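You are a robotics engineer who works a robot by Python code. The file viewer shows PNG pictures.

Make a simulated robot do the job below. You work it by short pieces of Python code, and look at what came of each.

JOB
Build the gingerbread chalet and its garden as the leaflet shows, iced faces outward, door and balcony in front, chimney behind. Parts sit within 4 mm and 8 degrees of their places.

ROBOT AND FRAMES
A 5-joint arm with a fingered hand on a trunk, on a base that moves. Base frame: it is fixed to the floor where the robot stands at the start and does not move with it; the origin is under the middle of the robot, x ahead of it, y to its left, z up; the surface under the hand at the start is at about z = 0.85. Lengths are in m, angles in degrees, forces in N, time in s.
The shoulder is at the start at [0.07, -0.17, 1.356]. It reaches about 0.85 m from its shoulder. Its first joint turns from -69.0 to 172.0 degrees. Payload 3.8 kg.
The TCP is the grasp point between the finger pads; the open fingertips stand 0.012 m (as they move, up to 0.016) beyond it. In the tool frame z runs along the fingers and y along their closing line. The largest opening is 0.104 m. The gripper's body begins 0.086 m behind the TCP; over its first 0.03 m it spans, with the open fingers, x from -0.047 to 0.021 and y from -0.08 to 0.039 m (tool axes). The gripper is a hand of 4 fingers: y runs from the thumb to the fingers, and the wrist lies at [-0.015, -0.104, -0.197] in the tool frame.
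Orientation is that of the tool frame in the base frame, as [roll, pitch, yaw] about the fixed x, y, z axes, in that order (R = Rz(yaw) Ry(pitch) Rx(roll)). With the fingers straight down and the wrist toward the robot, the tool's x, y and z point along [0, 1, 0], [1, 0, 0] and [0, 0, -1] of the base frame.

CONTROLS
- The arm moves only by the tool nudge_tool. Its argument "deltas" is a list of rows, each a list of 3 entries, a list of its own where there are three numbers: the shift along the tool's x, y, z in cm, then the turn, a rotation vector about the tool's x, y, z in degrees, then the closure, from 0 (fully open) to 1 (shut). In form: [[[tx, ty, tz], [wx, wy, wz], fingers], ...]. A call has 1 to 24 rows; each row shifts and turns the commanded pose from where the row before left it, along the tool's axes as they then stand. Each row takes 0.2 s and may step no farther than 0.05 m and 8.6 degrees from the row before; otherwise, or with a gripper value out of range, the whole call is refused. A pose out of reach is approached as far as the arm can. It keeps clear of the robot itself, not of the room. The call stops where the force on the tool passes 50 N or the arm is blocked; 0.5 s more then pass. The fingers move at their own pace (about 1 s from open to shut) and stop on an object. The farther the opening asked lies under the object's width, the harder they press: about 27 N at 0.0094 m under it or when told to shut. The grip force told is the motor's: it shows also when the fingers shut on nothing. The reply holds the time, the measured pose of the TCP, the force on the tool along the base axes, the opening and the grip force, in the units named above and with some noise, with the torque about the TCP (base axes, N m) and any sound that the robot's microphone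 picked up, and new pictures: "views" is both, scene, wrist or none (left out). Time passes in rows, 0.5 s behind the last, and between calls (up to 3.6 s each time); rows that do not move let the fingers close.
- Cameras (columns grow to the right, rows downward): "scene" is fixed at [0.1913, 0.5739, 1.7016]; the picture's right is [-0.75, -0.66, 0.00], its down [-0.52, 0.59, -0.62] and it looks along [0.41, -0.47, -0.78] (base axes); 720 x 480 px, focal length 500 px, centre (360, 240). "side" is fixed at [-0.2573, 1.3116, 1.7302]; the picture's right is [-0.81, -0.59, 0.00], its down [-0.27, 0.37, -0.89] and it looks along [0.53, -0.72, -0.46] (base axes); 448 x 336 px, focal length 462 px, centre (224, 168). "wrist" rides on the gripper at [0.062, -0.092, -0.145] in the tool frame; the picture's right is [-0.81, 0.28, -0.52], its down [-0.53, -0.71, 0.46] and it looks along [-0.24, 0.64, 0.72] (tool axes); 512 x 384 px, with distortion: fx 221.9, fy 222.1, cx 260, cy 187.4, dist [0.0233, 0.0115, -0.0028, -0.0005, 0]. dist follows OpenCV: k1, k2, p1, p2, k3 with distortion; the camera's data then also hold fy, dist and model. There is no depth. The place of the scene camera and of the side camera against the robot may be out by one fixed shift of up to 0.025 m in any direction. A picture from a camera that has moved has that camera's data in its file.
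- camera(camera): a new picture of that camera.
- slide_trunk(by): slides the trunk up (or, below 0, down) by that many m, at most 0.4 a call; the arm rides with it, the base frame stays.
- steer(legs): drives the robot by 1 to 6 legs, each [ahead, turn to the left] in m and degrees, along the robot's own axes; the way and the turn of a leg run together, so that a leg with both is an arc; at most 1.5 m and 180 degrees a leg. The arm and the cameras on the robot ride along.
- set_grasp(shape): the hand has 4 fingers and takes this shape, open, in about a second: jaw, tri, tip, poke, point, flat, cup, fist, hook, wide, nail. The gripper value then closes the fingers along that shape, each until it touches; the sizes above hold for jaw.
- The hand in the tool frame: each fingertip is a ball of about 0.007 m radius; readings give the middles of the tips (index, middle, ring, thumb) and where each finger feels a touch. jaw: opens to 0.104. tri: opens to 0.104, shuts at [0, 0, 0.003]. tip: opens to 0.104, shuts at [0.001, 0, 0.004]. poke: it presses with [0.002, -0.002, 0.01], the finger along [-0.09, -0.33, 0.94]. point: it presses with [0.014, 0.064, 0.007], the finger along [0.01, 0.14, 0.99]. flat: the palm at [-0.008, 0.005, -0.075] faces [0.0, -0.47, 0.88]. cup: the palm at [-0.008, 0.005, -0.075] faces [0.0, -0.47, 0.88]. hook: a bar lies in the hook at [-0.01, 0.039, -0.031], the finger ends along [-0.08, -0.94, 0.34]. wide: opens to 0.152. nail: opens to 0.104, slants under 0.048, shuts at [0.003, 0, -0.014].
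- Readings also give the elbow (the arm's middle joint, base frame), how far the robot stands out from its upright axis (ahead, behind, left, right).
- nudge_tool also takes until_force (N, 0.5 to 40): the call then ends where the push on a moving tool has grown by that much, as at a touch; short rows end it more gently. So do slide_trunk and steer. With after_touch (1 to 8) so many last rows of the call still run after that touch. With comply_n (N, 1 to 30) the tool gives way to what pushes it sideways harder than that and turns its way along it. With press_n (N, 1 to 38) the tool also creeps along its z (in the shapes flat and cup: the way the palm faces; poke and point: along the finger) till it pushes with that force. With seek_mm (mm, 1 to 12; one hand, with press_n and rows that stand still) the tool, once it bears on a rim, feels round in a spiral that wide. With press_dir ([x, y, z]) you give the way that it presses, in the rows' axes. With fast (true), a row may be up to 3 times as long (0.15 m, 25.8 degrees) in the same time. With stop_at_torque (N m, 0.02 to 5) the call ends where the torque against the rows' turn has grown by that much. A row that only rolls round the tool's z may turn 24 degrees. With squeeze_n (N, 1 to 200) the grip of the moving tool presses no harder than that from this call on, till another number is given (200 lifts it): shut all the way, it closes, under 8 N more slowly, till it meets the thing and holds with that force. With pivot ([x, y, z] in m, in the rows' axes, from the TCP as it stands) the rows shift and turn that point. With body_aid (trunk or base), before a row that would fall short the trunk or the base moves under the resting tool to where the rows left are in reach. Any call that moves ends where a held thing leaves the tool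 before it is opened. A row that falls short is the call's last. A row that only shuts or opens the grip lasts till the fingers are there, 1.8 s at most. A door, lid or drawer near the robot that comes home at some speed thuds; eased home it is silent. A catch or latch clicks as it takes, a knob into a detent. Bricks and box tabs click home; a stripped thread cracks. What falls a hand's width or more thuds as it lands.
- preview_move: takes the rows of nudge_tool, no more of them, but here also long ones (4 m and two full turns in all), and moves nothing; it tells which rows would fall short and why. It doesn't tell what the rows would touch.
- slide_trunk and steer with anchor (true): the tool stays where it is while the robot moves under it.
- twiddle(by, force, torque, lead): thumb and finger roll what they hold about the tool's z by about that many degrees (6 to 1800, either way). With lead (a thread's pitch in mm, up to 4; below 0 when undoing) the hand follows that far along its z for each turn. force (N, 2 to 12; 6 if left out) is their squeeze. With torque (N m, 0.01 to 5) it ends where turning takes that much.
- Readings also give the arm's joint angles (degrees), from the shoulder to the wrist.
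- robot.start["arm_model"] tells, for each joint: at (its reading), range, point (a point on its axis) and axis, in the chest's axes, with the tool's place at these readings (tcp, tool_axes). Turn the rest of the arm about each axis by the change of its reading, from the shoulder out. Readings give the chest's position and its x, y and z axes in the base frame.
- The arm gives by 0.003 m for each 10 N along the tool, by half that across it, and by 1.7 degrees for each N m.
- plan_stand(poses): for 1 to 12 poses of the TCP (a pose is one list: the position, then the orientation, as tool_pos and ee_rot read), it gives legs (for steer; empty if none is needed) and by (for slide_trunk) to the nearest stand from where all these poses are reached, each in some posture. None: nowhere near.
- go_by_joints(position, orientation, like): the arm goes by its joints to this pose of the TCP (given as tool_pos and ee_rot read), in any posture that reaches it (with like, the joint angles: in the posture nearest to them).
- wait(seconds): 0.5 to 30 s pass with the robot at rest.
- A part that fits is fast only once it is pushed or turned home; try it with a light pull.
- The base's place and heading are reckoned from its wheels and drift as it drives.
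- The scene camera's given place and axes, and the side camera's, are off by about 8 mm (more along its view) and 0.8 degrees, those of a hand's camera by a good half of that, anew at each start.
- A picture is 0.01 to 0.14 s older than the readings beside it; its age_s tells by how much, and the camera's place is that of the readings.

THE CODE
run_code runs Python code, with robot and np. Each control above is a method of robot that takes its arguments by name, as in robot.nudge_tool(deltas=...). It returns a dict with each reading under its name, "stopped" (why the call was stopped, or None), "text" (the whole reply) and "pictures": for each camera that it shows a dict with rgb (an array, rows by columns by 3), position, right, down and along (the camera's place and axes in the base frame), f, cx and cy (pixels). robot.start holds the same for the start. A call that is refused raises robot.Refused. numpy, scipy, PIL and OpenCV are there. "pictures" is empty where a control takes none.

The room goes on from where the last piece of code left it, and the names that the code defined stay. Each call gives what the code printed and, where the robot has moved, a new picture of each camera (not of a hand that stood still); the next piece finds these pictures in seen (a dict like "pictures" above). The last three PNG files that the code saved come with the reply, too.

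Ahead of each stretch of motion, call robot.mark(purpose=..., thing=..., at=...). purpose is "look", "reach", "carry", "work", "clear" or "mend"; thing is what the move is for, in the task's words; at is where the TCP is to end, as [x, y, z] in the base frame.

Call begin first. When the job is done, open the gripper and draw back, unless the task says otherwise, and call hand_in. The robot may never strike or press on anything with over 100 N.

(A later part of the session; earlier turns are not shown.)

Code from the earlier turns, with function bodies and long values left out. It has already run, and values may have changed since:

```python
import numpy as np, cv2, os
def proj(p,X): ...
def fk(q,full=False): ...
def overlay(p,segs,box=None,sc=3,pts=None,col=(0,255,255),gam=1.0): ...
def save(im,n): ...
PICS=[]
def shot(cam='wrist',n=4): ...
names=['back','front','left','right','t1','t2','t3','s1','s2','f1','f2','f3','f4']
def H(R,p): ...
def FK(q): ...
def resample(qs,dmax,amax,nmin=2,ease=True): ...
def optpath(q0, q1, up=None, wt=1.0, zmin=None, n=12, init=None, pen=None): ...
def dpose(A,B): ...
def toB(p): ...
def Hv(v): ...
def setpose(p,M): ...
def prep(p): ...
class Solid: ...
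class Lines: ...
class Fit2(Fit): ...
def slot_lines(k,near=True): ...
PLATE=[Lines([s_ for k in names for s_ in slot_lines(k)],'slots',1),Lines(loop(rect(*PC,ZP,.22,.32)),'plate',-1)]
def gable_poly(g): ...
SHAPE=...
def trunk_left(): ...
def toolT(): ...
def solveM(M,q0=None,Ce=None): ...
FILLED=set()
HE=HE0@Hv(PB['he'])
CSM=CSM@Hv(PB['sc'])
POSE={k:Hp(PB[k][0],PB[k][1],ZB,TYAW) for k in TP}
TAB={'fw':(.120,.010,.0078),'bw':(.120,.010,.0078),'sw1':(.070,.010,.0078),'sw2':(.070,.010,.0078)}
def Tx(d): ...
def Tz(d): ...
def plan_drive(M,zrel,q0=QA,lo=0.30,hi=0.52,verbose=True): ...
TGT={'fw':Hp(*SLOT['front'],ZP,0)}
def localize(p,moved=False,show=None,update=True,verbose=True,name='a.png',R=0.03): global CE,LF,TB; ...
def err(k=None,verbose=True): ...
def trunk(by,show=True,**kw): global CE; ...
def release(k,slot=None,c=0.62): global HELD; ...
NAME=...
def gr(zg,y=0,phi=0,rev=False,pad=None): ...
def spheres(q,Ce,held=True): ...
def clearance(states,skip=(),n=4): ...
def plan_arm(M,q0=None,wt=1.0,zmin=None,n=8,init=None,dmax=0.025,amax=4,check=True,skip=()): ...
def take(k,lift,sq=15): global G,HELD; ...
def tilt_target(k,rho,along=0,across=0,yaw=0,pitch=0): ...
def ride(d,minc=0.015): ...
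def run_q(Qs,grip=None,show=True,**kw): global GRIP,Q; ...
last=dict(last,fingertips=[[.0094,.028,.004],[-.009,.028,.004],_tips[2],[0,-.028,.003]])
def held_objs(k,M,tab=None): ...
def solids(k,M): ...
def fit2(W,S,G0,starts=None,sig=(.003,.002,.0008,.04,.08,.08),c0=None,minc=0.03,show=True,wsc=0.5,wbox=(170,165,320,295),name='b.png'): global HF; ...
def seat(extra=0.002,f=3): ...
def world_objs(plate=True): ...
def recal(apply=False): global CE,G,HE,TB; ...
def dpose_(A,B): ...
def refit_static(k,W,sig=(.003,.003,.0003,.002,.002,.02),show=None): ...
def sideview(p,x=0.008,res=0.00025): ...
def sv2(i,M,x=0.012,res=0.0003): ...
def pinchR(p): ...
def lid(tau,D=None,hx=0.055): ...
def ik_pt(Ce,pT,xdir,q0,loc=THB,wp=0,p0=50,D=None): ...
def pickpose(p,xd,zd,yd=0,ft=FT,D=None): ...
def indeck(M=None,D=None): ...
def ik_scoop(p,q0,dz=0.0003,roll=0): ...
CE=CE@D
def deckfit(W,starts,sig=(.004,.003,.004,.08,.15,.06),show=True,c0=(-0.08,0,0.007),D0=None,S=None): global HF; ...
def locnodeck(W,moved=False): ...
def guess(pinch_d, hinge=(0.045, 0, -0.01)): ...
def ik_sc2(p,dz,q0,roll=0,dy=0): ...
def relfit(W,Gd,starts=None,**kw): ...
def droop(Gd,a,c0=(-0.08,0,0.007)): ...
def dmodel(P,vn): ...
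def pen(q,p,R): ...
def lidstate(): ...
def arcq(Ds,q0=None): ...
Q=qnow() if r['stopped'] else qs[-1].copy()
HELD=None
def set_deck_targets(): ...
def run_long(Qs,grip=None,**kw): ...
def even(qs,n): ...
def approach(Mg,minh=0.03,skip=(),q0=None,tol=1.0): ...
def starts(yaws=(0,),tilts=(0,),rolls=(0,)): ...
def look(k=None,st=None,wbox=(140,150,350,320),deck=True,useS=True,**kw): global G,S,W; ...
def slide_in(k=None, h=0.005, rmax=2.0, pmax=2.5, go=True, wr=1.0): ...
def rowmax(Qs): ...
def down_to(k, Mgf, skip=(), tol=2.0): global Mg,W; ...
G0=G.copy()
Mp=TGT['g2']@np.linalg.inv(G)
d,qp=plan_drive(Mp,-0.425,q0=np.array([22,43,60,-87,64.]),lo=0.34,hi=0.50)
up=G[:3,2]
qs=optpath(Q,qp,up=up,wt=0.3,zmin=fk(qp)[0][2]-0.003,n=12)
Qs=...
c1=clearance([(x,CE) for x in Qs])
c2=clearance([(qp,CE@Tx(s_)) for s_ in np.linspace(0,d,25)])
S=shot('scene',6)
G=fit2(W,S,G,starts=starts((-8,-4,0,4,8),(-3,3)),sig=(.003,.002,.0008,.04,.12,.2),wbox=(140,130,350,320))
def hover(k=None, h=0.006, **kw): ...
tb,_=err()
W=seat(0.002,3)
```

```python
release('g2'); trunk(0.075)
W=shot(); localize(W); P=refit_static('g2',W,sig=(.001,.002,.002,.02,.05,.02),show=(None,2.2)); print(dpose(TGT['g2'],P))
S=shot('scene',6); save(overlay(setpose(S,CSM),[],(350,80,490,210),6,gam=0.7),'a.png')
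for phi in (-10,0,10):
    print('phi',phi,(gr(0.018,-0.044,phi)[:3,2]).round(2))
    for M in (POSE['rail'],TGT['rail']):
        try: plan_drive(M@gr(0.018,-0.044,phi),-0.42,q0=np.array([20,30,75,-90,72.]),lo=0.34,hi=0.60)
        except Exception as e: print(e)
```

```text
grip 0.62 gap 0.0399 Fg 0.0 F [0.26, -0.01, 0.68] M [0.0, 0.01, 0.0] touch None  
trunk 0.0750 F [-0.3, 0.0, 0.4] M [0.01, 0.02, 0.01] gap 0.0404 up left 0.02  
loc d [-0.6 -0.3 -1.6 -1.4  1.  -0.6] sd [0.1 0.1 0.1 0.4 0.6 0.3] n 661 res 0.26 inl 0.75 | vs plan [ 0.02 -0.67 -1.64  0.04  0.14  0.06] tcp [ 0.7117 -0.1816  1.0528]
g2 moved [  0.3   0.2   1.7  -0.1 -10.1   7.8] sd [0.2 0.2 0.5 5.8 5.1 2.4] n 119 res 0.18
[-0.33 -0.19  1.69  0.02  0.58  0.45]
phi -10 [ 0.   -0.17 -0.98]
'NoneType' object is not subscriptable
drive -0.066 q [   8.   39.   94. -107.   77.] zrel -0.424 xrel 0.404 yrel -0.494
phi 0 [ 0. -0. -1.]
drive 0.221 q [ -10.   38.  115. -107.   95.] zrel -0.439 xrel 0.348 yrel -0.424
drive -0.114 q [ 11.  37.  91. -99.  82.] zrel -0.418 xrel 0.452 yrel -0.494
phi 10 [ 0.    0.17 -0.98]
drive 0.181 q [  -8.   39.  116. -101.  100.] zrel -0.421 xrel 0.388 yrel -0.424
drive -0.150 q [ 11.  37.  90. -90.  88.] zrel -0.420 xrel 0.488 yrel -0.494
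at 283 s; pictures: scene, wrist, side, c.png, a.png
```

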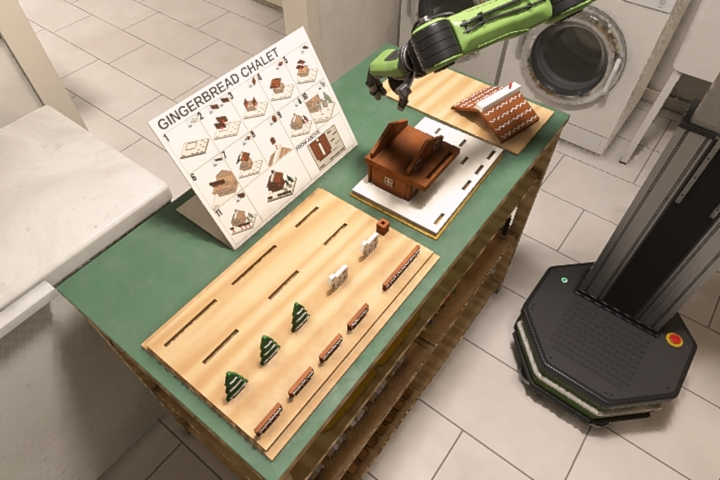

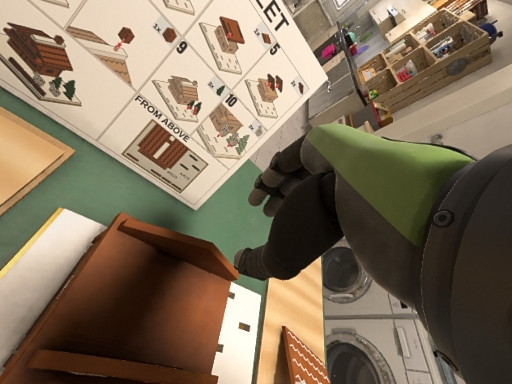

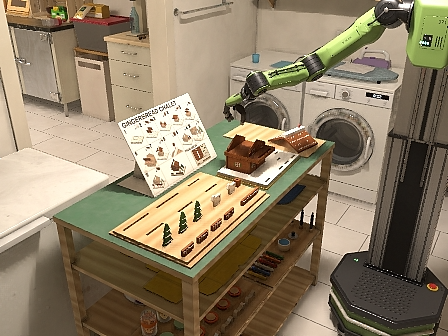

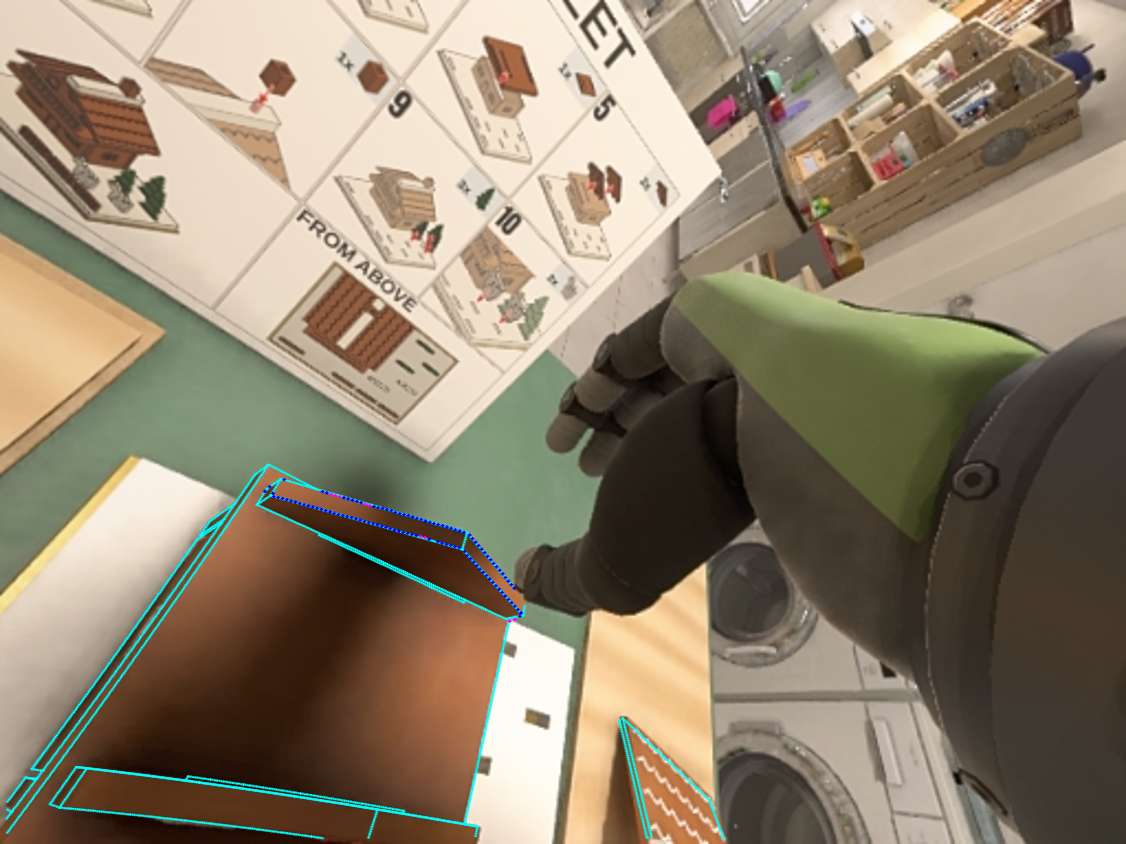

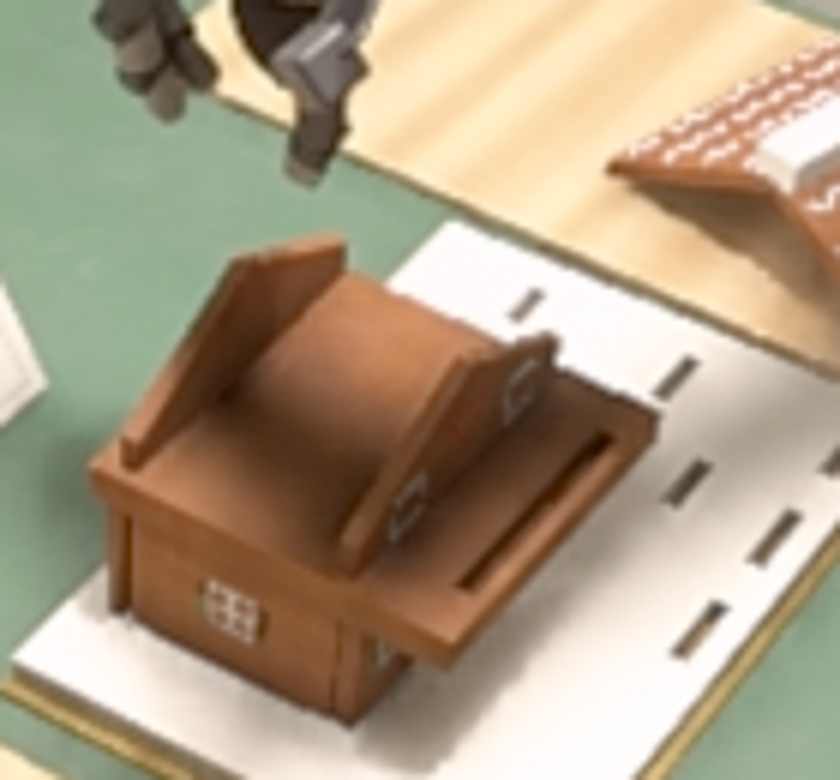

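```python
def joint(keys,Ws,S,sig=(.001,.002,.002,.02,.05,.02),show=None,wsc=0.3):
    par={k:(np.zeros(6),sig) for k in keys}; views={}
    for i,w in enumerate(Ws):
        par['c%d'%i]=(np.zeros(6),[.001,.001,.0015,.002,.002,.002]); views['W%d'%i]=(w,(lambda w,i:lambda P:setpose(w,w['MT']@Hv(P['c%d'%i])@HE))(w,i),0.2)
    if S is not None:
        cs=setpose(S,CSM); prep(S); m=np.zeros(S['rgb'].shape[:2],np.uint8)
        for sp in spheres(Q,CE,False):
            u=proj(cs,sp[:3])[0]; cv2.circle(m,(int(u[0]),int(u[1])),int(sp[3]*500/np.linalg.norm(sp[:3]-cs['position']))+3,1,-1)
        S['_mask']=m>0; par['s']=(np.zeros(3),[.001]*3); views['S']=(S,lambda P:setpose(S,H(np.eye(3),P['s'])@CSM),wsc)
    def mod(P,vn):
        o=[s_ for k in POSE if k!=HELD and np.linalg.norm(POSE[k][:2,3]-POSE[keys[0]][:2,3])<0.3 for s_ in solids(k,POSE[k]@Hv(P[k]) if k in keys else POSE[k])]
        return o+[Lines([s_ for k in names if k not in FILLED for s_ in slot_lines(k)],'slots',1),PLATE[1]]
    F_=Fit2(par,mod,views); F_.run((2,1.5,1.0),step=1.5,minc=0.04); out={}
    for k in keys: out[k]=POSE[k]@Hv(F_.P[k]); print(k,'vs target',dpose(TGT[k],out[k]),'sd',(F_.sd[k]*1000).round(1))
    if show: save(F_.show('S',*show),'a.png')
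    return out
o=joint(['deck','g1','g2'],[W],S,show=((350,100,480,200),8))
```

```text
deck vs target [-1.13 -0.34 -0.27 -0.19  0.2  -0.99] sd [0.2 0.1 0.2 2.1 3.2 1.7]
g1 vs target [-0.52 -0.22  1.61 -1.76  0.09  0.19] sd [0.3 0.2 0.4 4.  7.8 3.6]
g2 vs target [-0.47 -0.55  2.37  0.19  0.25  0.48] sd [0.2 0.2 0.4 3.2 4.9 1.7]
at 283 s; pictures: a.png
```

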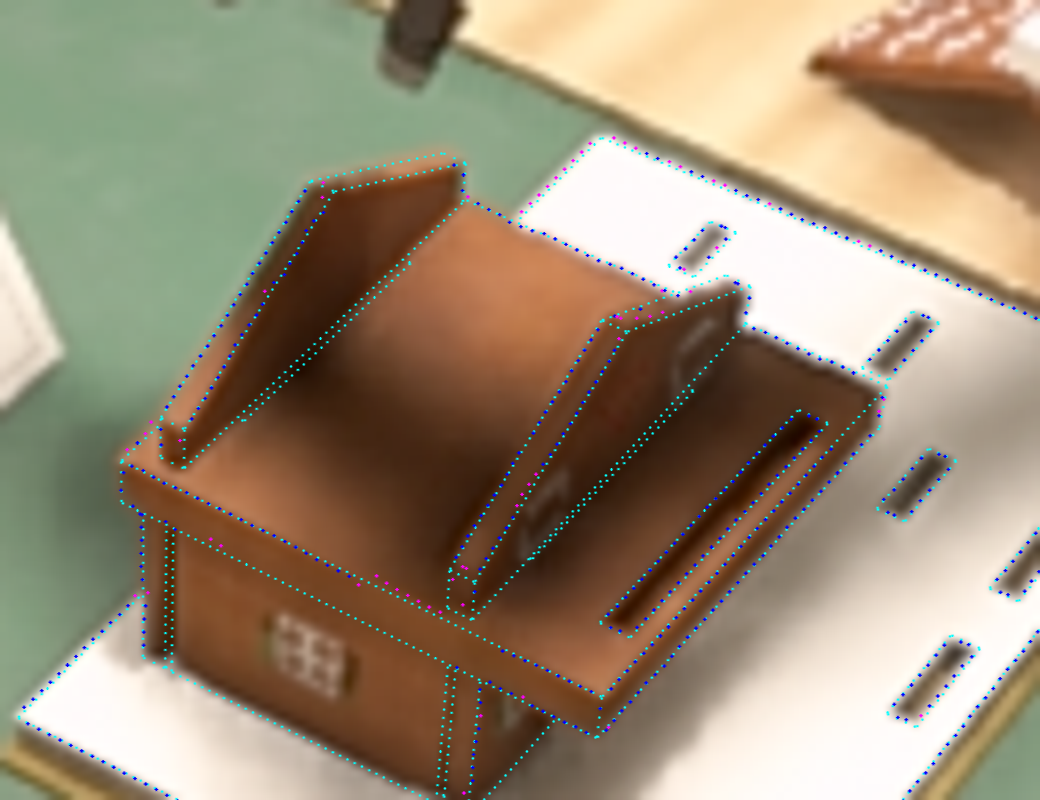

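```python
import textwrap
def big(p,box,sc,gam=0.55): return overlay(p,[],box,sc,gam=gam)
save(np.vstack([big(PICS[121],(150,170,300,290),7),]),'a.png'); save(big(PICS[122],(150,170,300,290),7,0.45),'b.png'); save(big(PICS[106],(150,185,320,285),7),'c.png')
```

```text
at 283 s; pictures: a.png, b.png, c.png
```

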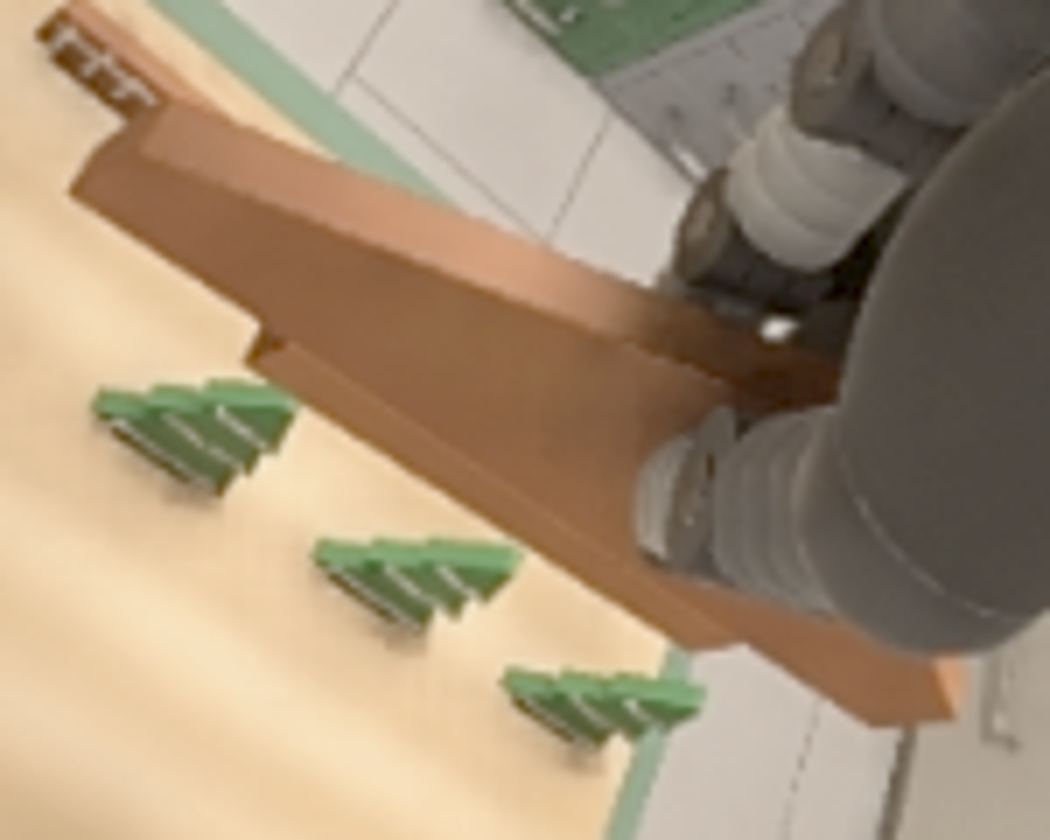

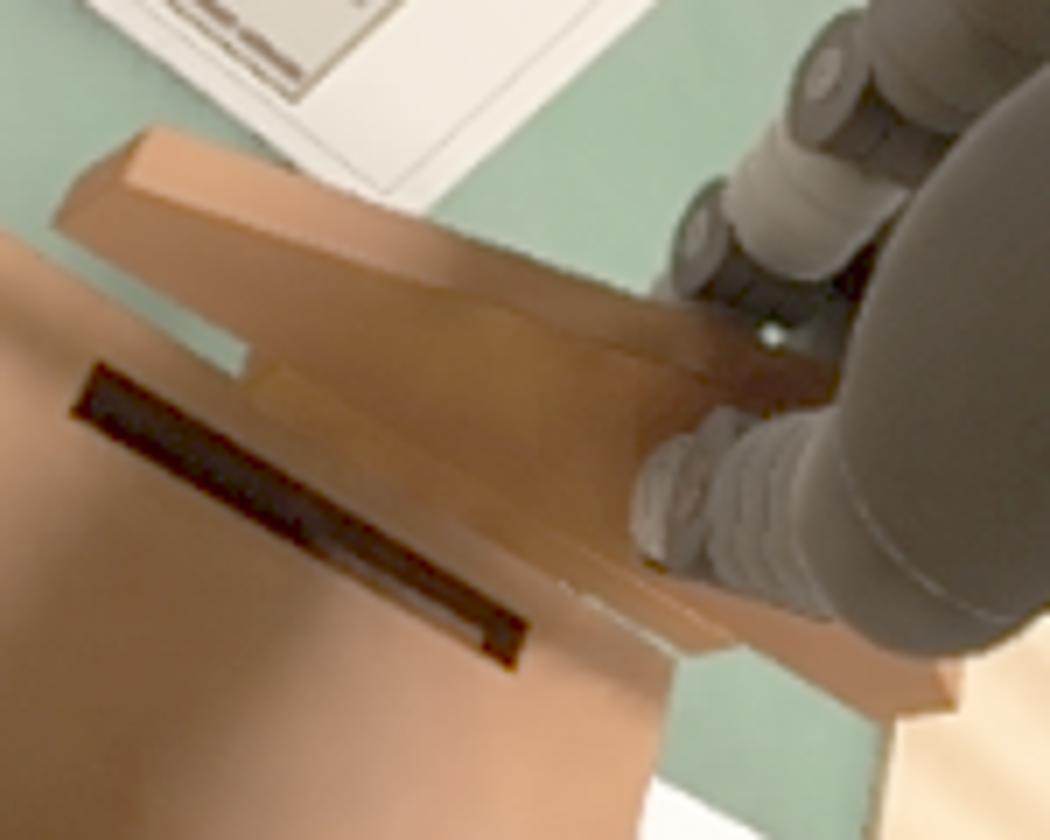

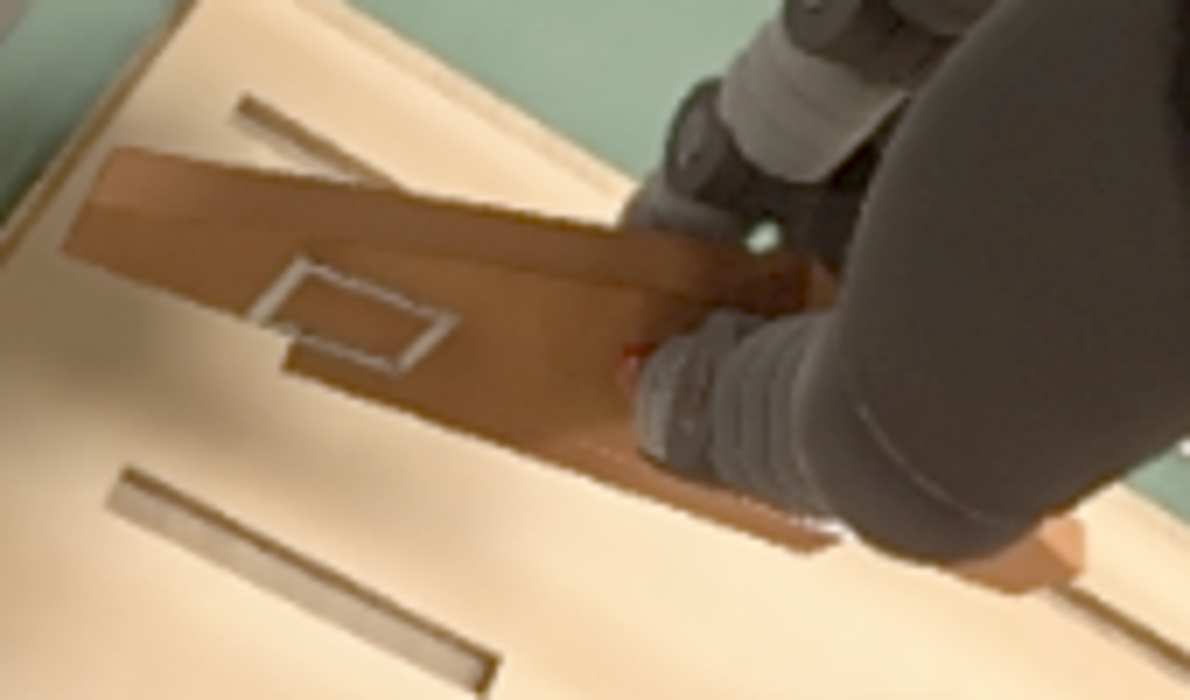

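```python
def hfit_init(p,G0,k,sts):
    global HELD
    HELD=k; p2=dict(p); p2['MT']=H(np.eye(3),[5,5,5]); 
    try: return fit2(p2,None,G0,starts=sts,sig=(.003,.002,.0015,.04,.12,.25),show=False)
    finally: HELD=None
Ga=np.linalg.inv(gr(0.034)); Gb=np.linalg.inv(gr(0.034,0,-16,rev=True))
items=[(106,Ga,starts((7,10),(0,))),(107,Ga,starts((5,8),(0,))),(121,Gb,starts((4,),(-4,))),(122,Gb,starts((6,),(-6,)))]
Gs={i:hfit_init(PICS[i],g,'g1',s_) for i,g,s_ in items}
def gmod(P,vn):
    old=SHAPE['g1']; SHAPE['g1']=[gable_poly([0.1396,*P['h']])]
    try: return held_objs('g1',Gs[int(vn)]@Hv(P['g'+vn]),tab=(P['t'][0],P['t'][1],0.0078))
    finally: SHAPE['g1']=old
par={'h':(np.array([0.014,0.0484]),[.003,.003]),'t':(np.array([0.08,0.0119]),[.002,.003])}; par.update({'g%d'%i:(np.zeros(6),[.002,.002,.003,.03,.03,.03]) for i in Gs})
F_=Fit2(par,gmod,{str(i):(PICS[i],(lambda i:lambda P:setpose(PICS[i],HE))(i),0.2) for i in Gs}); F_.run((2,1.5,1.0,1.0),step=1.5,minc=0.04)
for k in F_.P: print(k,(F_.P[k]*1000).round(1),(F_.sd[k]*1000).round(1))
print([round(np.median(np.abs(F_.vres(F_.P,v)))*1.48,2) for v in F_.views])
save(np.hstack([F_.show('121',(150,170,300,290),6,gam=0.6),F_.show('106',(150,170,320,290),6,gam=0.6)]),'a.png')
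```

```text
held d [ -2.7   0.1  -0.2  -6.7  21.4 164.6] sd [ 0.4  0.6  0.7 11.5  4.7  4.8] ['W n292 res0.23']
held d [ -1.7  -0.4  -1.   -5.2  30.7 130. ] sd [0.4 0.3 0.5 2.9 3.7 1.5] ['W n312 res0.31']
held d [  0.7   0.8   0.5 -19.3 -76.8  75. ] sd [0.3 0.1 0.4 4.2 2.7 2.4] ['W n302 res0.20']
held d [   1.7    0.7    1.   -21.5 -104.9  114.4] sd [0.3 0.1 0.4 3.7 2.9 2.1] ['W n312 res0.23']
h [14.9 49.1] [0.2 0.4]
t [80.1 10.5] [0.1 0.1]
g106 [ 0.2 -0.9 -1.2 17.   7.2  4.7] [ 0.3  0.2  0.8 11.3  4.   5. ]
g107 [ 0.9 -0.9 -2.9 -8.6  8.8 -7.2] [ 0.4  0.4  0.8 11.8  5.1  5.3]
g121 [-0.2  0.1 -0.3  6.7 17.6 -3.3] [0.3 0.3 0.5 5.  4.7 3. ]
g122 [-0.5  0.4 -0.8 10.5 15.4 -5.1] [0.3 0.3 0.5 4.6 4.8 2.8]
[np.float64(0.16), np.float64(0.11), np.float64(0.15), np.float64(0.13)]
at 283 s; pictures: a.png
```

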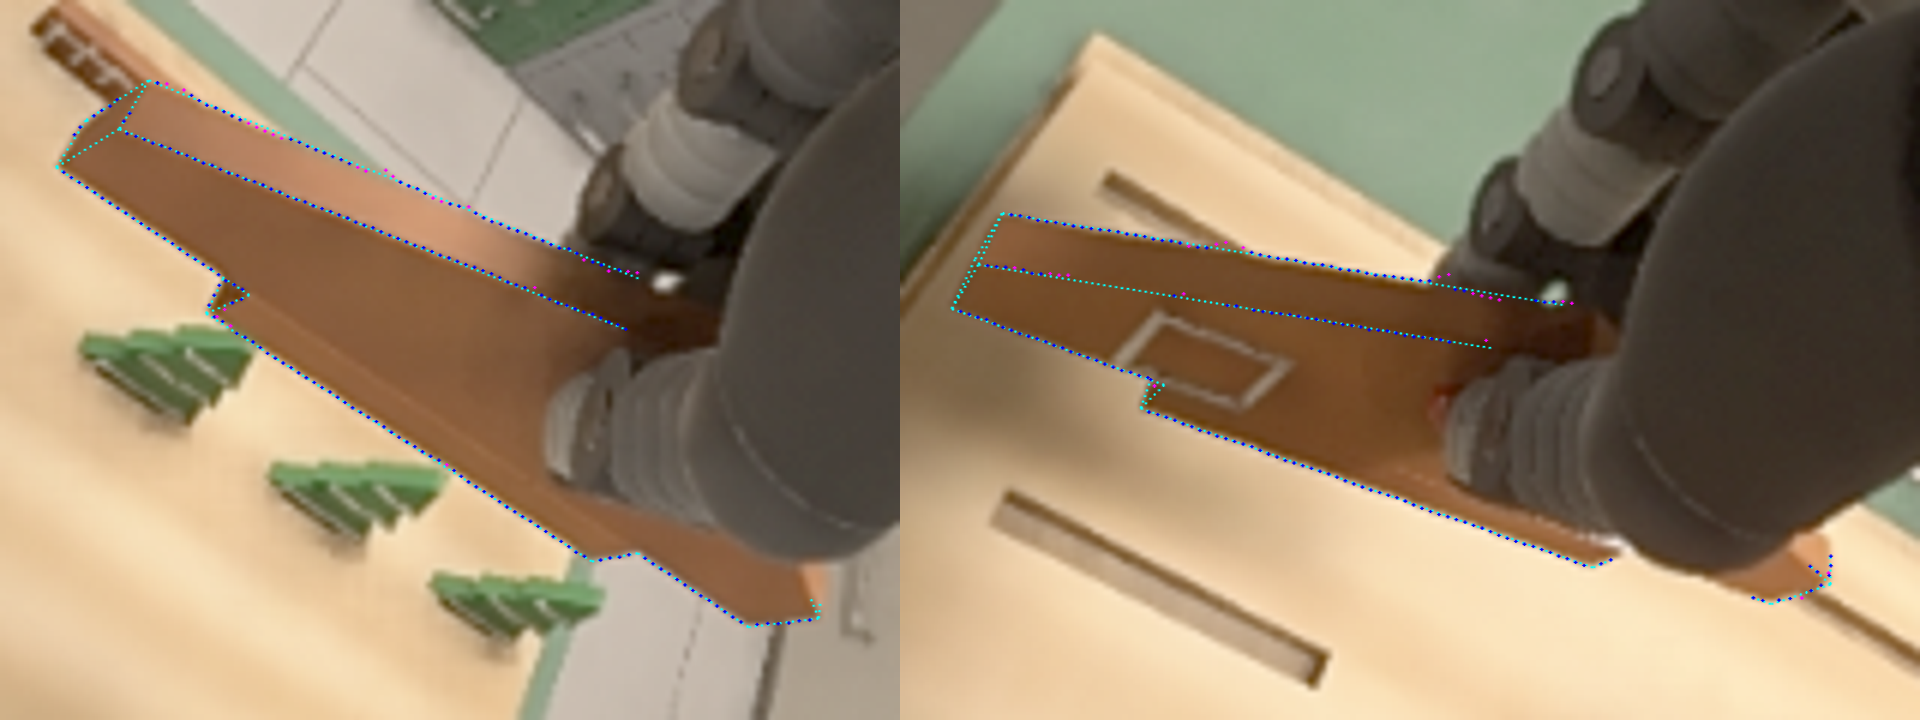

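```python
SHAPE['g1']=[gable_poly([0.1396,0.015,0.0495])]; SHAPE['g2']=SHAPE['g1']; TAB.update(g1=(0.080,0.0105,0.0078),g2=(0.080,0.0105,0.0078),rail=(0.100,0.0105,0.0078))
o=joint(['deck','g1','g2'],[W],S)
for k in ('g1','g2'): POSE[k]=Tz(0.0005)@TGT[k]
GR=lambda P:P@gr(0.018,-0.044,10)
Mg=GR(POSE['rail']); d,qg=plan_drive(Mg,-0.42,q0=np.array([-8,39,116,-101,100.]),lo=0.34,hi=0.45)
robot.mark(purpose='reach',thing=NAME['rail'],at=toB(Mg[:3,3]))
qs=optpath(Q,qg,wt=0.2,zmin=min(fk(Q)[0][2],fk(qg)[0][2])-0.002,n=8); Qs=resample(qs,0.035,6); print(len(Qs)-1)
assert clearance([(x,CE) for x in Qs])>0.02
run_q(Qs); W=ride(d); save(LF.show('W',None,2.2),'a.png'); print(dpose(toolT(),Mg),solveM(Mg))
```

```text
deck vs target [-1.13 -0.37 -0.33 -0.21  0.24 -1.01] sd [0.2 0.1 0.2 2.1 3.3 1.8]
g1 vs target [-0.45  0.09  1.32 -1.32 -0.07  0.23] sd [0.4 0.2 0.4 4.4 8.1 3.8]
g2 vs target [-0.63 -0.36  1.64  0.18  0.12  0.48] sd [0.2 0.2 0.3 3.2 4.9 1.7]
drive 0.181 q [  -8.   39.  116. -101.  100.] zrel -0.421 xrel 0.388 yrel -0.424
8
clear: [('g1', 0.037, 3), ('g2', 0.043, 2), ('deck', 0.085, 4), ('fw', 0.102, 3)]
arm 8 rows; joints-cmd [ 0.   0.1 -0.  -0.1 -0. ] F [-0.4, 0.2, 0.8] gap 0.0404 
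clear: [('g1', 0.076, 3), ('deck', 0.091, 3), ('sh', 0.117, 8), ('fw', 0.121, 3)]
drove [0.184 0.001] -0.2  
coarse [311.0397  -0.0015   0.       0.    ] of 1174
loc d [-2.2 -1.4  0.5 -0.7  0.1  5.2] sd [0.2 0.1 0.1 0.4 1.2 0.2] n 580 res 0.20 inl 0.86 | vs plan [-0.91 -0.05  2.55  0.16 -0.24  0.2 ] tcp [0.5198 0.0124 1.0458]
base [ 0.077 -0.355  1.466 87.201]
[  -0.29   -1.65 -156.34   -0.16    0.24    0.01] (array([  -8.7795,   38.3994,  115.6763, -100.1814,  100.5975]), np.float64(-0.151847648130979))
at 287 s; pictures: scene, wrist, side, a.png
```

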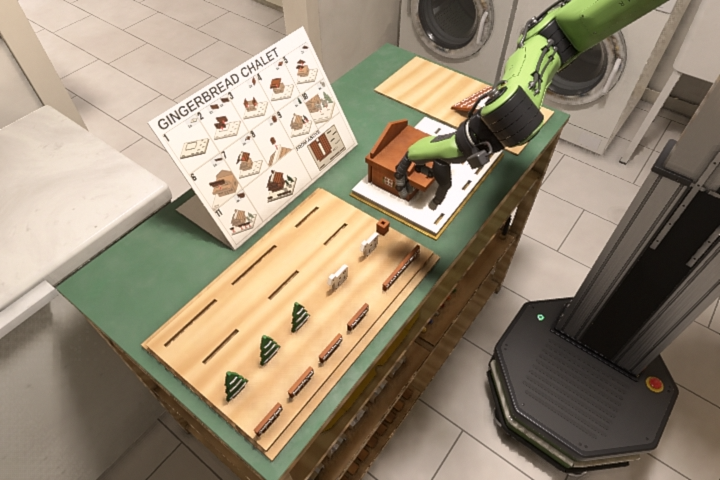

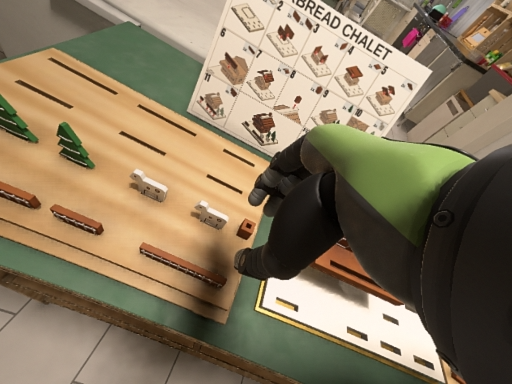

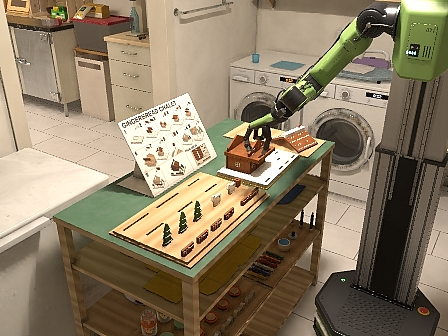

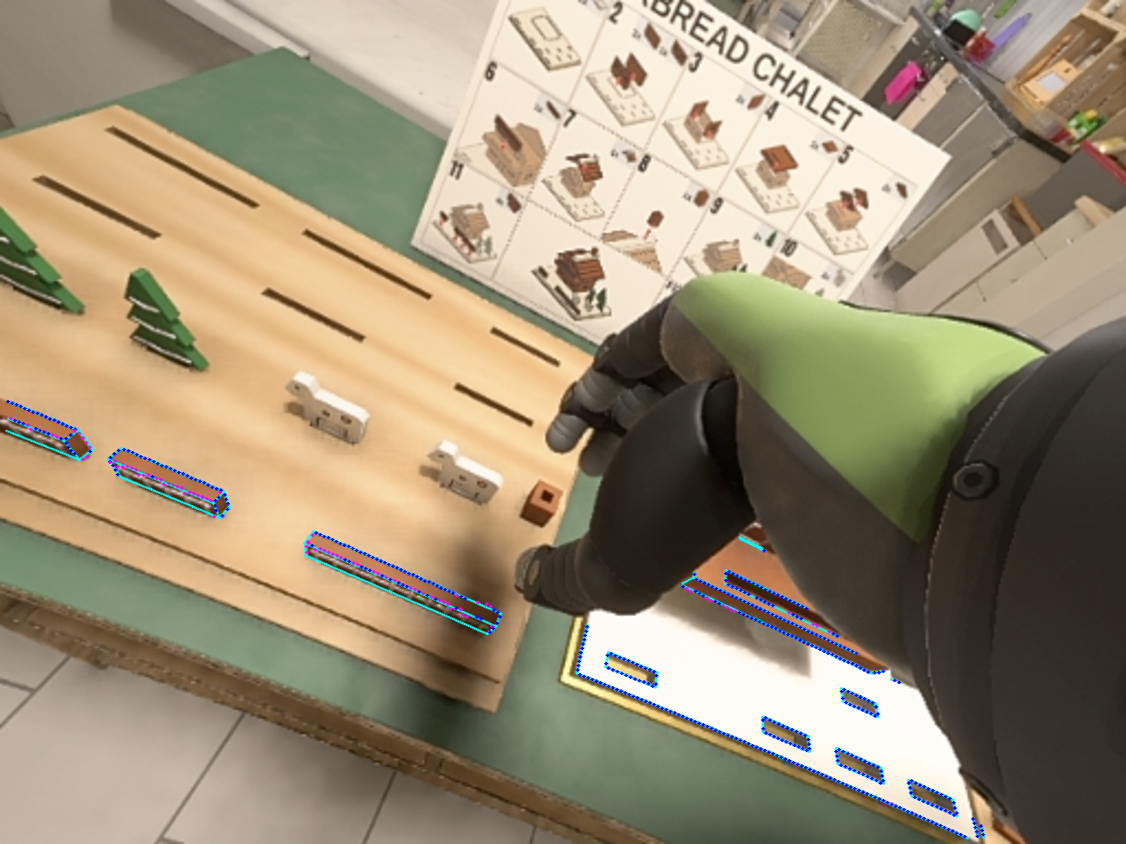

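```python
trunk(-0.115); W=shot(); localize(W); POSE['rail']=refit_static('rail',W,sig=(.002,.002,.0007,.003,.003,.01),show=((100,150,330,300),5)); print(dpose(toolT(),GR(POSE['rail'])))
down_to('rail',GR,tol=2.5)
Wr=W; take('rail',0.135,sq=7); G0=G.copy()
W=shot(); localize(W); G=fit2(W,None,G0,starts=starts((-9,-4,0,4,9),(-4,4)),sig=(.003,.002,.0008,.04,.12,.25),wbox=(90,130,320,290)); print(dpose(toolT()@G0,toolT()@G))
```

```text
trunk -0.1150 F [-0.1, 0.0, -1.0] M [0.01, -0.02, -0.03] gap 0.0404 up left 0.135  
loc d [-0.1 -0.2 -0.6  2.   5.4  2.6] sd [0.1 0.1 0.1 0.6 1.  0.3] n 342 res 0.27 inl 0.80 | vs plan [ 0.07  1.43 -1.03  0.09  0.33  0.18] tcp [0.5199 0.0138 0.9298]
rail moved [-0.2 -1.6 -0.3  0.5  0.9  0.3] sd [0.3 0.3 0.7 2.9 2.9 2.5] n 115 res 0.24
[ -0.59  -4.7  -40.68  -0.22  -0.04  -0.15]
rail moved [ 0.1  0.1 -0.2  0.5  0.9 -0.1] sd [0.3 0.3 0.7 2.9 2.9 2.5] n 115 res 0.24
to grasp [ -0.48  -4.63 -40.95  -0.19   0.01  -0.15]
Traceback (most recent call last):
  File "code144", line 2, in <module>
    down_to('rail',GR,tol=2.5)
    ~~~~~~~^^^^^^^^^^^^^^^^^^^
  File "code134", line 7, in down_to
    assert np.abs(e[:2]).max()<tol and np.abs(e[3:]).max()<1.5
           ^^^^^^^^^^^^^^^^^^^^^^^^^^^^^^^^^^^^^^^^^^^^^^^^^^^
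AssertionError
at 289 s; pictures: scene, wrist, side, c.png
```

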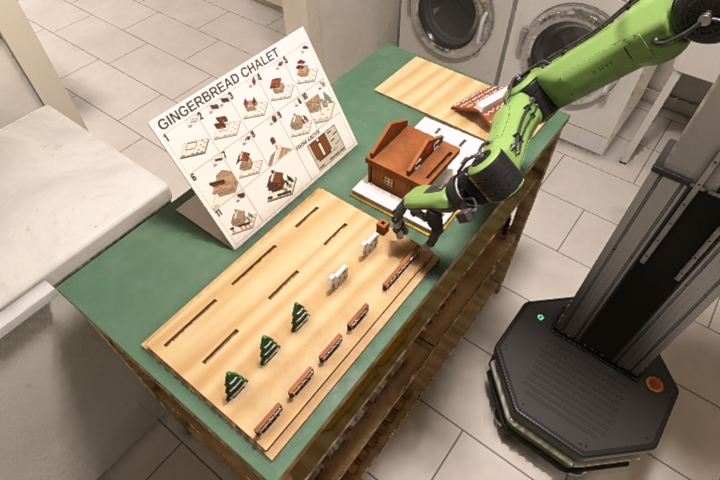

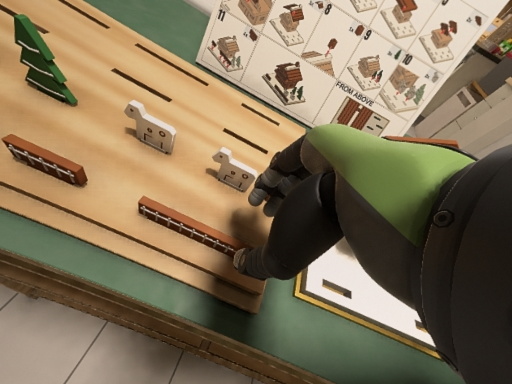

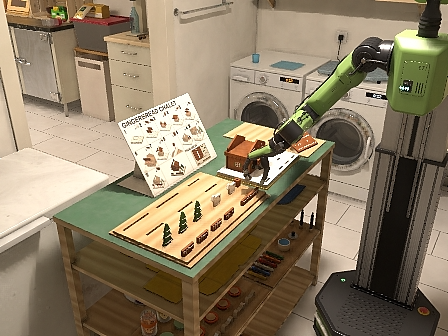

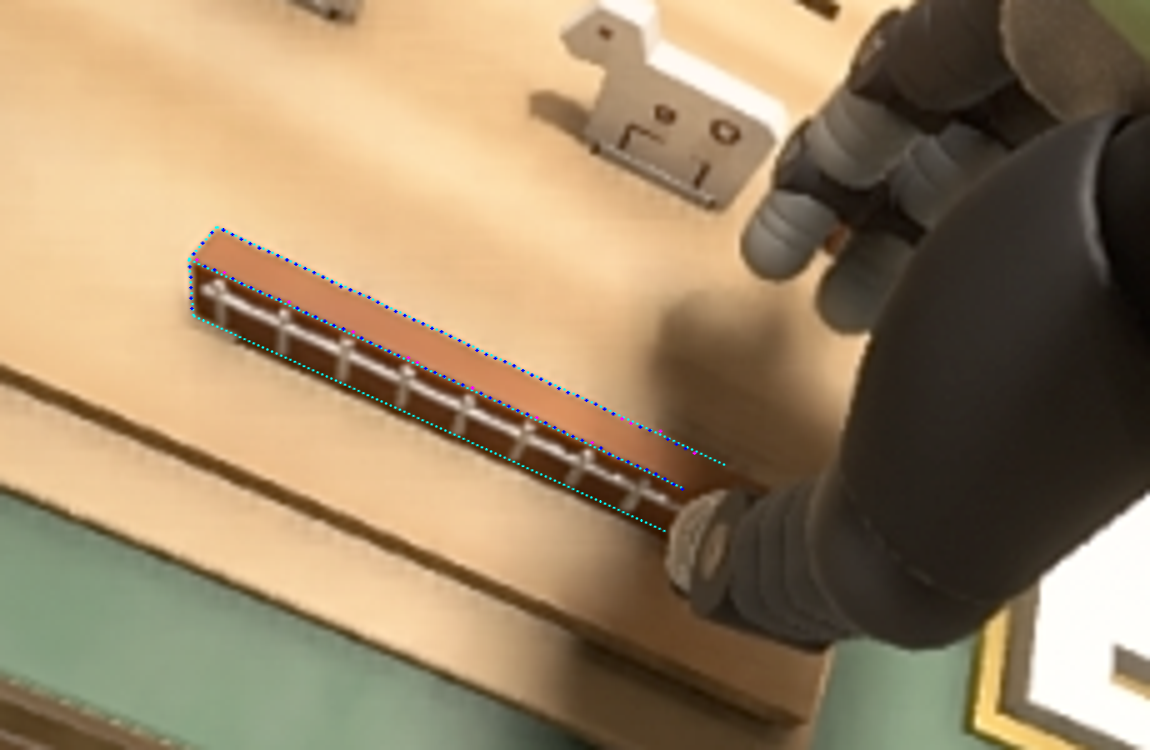

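```python
approach(GR(POSE['rail']),minh=0.012,skip=('rail',))
down_to('rail',GR,tol=2.5)
Wr=W; take('rail',min(0.14,trunk_left()[1]-0.003),sq=7); G0=G.copy()
W=shot(); localize(W); G=fit2(W,None,G0,starts=starts((-9,-4,0,4,9),(-4,4)),sig=(.003,.002,.0008,.04,.12,.25),wbox=(90,130,320,290)); print(dpose(toolT()@G0,toolT()@G))
```

```text
off [ -0.59  -4.7  -40.68  -0.22  -0.04  -0.15]
target q [  -9.   39.  117. -101.  101.] zrel -0.424 dz -0.0388 rows 3
clear: [('sh', 0.032, 3), ('table', 0.046, 3), ('deck', 0.065, 3), ('g1', 0.084, 3)]
arm 3 rows; joints-cmd [ 0.   0.1 -0.   0.3 -0. ] F [0.1, 1.2, 0.4] gap 0.0404 
rail moved [-0.1 -1.2 -0.3  0.2  0.7  0.6] sd [0.3 0.3 0.7 2.9 2.9 2.3] n 120 res 0.20
to grasp [ -0.11  -1.16 -39.11   0.01   0.04   0.03]
clear: [('table', 0.007, 5), ('sh', 0.015, 5), ('deck', 0.063, 5), ('fw', 0.082, 4)]
trunk -0.0391 F [0.9, -0.3, 0.8] M [0.01, 0.03, 0.0] gap 0.0404 up left 0.174  
rail moved [ 0.6  0.5 -0.3 -0.3  0.2 -2.6] sd [0.4 0.3 0.6 2.8 2.9 2.2] n 152 res 0.20
at grasp [ 0.42 -0.66 -0.26 -0.01  0.05 -0.12]
grip 1.0 gap 0.0043 Fg 2.6 F [0.12, 0.11, 0.06] M [0.01, -0.01, -0.02] touch [[0.009, 0.0006, 0.0045], [-0.0092, 0.0013, 0.0037], None, [0.0, -0.0072, 0.0024]]  
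trunk 0.1400 F [1.1, 0.0, -0.6] M [-0.01, -0.01, -0.01] gap 0.0032 up left 0.034  
touch [[0.0091, 0.0021, 0.0041], [-0.0074, 0.0019, 0.0038], None, [-0.0001, -0.0066, 0.0027]]
loc d [-0.4  0.8 -0.1 -0.5  0.7 -1.7] sd [0.2 0.1 0.1 0.5 1.2 0.2] n 452 res 0.16 inl 0.91 | vs plan [ 0.55  1.13 -0.59 -0.4  -0.31 -0.14] tcp [0.5198 0.0102 1.0282]
held d [ -0.2   0.3  -1.4 -47.6  21.7 -16.1] sd [0.4 0.6 0.6 9.9 4.3 5.4] ['W n395 res0.16']
[ 0.11 -0.68 -3.43 -2.68  1.33 -0.94]
at 295 s; pictures: scene, wrist, side, b.png
```

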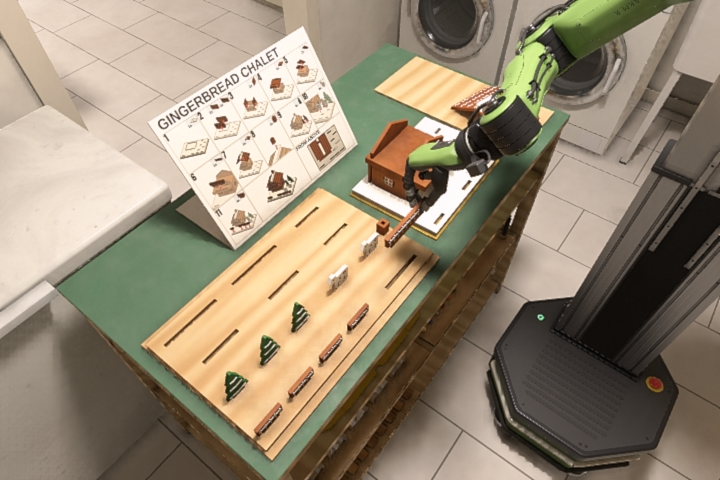

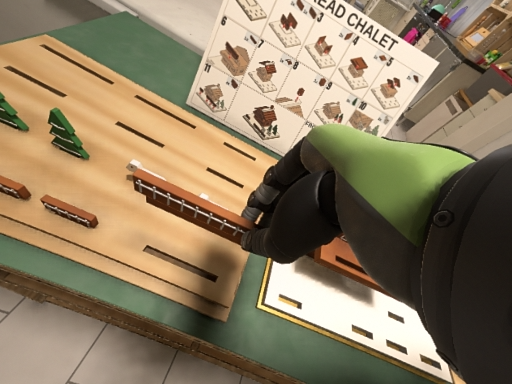

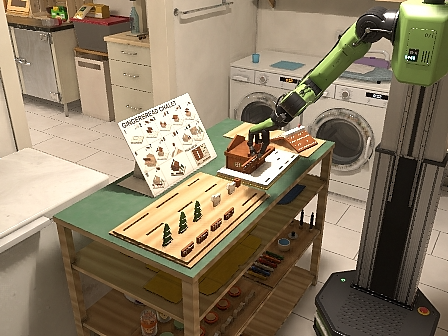

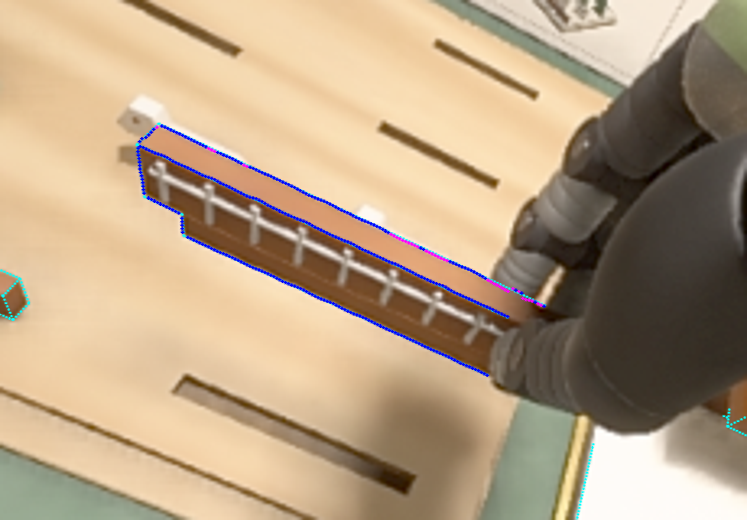

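```python
print(last['grip_force'])
Mp=tilt_target('rail',0,pitch=-3); d,qp=plan_drive(Mp,-0.43,q0=np.array([11,37,90,-90,88.]),lo=0.40,hi=0.56)
qs=optpath(Q,qp,up=G[:3,2],wt=0.3,zmin=min(fk(Q)[0][2],fk(qp)[0][2])-0.002,n=8); Qs=resample(qs,0.03,5); print(len(Qs)-1)
c1=clearance([(x,CE) for x in Qs]); c2=clearance([(qp,CE@Tx(s_)) for s_ in np.linspace(0,d,25)])
assert c1>0.015 and c2>0.008
```

```text
7.3
drive -0.275 q [ -4.  42. 102. -87.  99.] zrel -0.431 xrel 0.428 yrel -0.493
5
clear: [('sh', 0.067, 5), ('tr', 0.091, 5), ('g1', 0.103, 0), ('fe4', 0.11, 3)]
clear: [('g1', 0.023, 14), ('deck', 0.044, 22), ('fw', 0.064, 14), ('sh', 0.067, 0)]
at 295 s; pictures: none, as the robot has not moved
```

```python
run_q(Qs); W=ride(d); S=shot('scene',6)
POSE['deck']=refit_static('deck',W,sig=(.002,.002,.0003,.002,.002,.02)); set_deck_targets()
G=fit2(W,S,G,starts=starts((-8,-4,0,4,8),(-3,3)),sig=(.003,.002,.0015,.06,.12,.2),wbox=(90,130,320,290)); err()
u=proj(setpose(S,CSM),(toolT()@G)[:3,3])[0].astype(int); save(HF.show('S',(u[0]-50,u[1]-45,u[0]+50,u[1]+45),9,gam=0.7),'a.png')
```

```text
arm 5 rows; joints-cmd [0.1 0.  0.  0.1 0.2] F [0.6, 0.1, -0.6] gap 0.0032 
clear: [('g1', 0.024, 7), ('deck', 0.045, 7), ('fw', 0.064, 7), ('sh', 0.067, 0)]
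drove [-0.277  0.002] 0.0  
coarse [479.1006   0.       0.006    0.0075] of 1083
loc d [ 0.7  5.8 -1.1 -0.5  2.4  2.4] sd [0.1 0.1 0.1 0.4 0.5 0.2] n 1031 res 0.26 inl 0.83 | vs plan [ 1.56  6.16 -2.12  0.24  0.05  0.09] tcp [ 0.577  -0.2183  1.0188]
base [ 0.066 -0.624  1.452 87.435]
deck moved [-0.2  0.4 -0.  -0.8  0.4  3.3] sd [0.1 0.1 0.2 1.8 1.7 1.2] n 298 res 0.17
held d [ -0.    2.9  -0.2 -45.6   7.2 -12.6] sd [0.4 0.4 0.7 8.3 3.5 4.5] ['W n357 res0.15', 'S n90 res0.74']
tab bottom vs slot mm (across,along,up) [ 0.73  5.73 42.08] rot deg [-2.36 -2.53 -0.89]
at 299 s; pictures: scene, wrist, side, b.png, a.png
```

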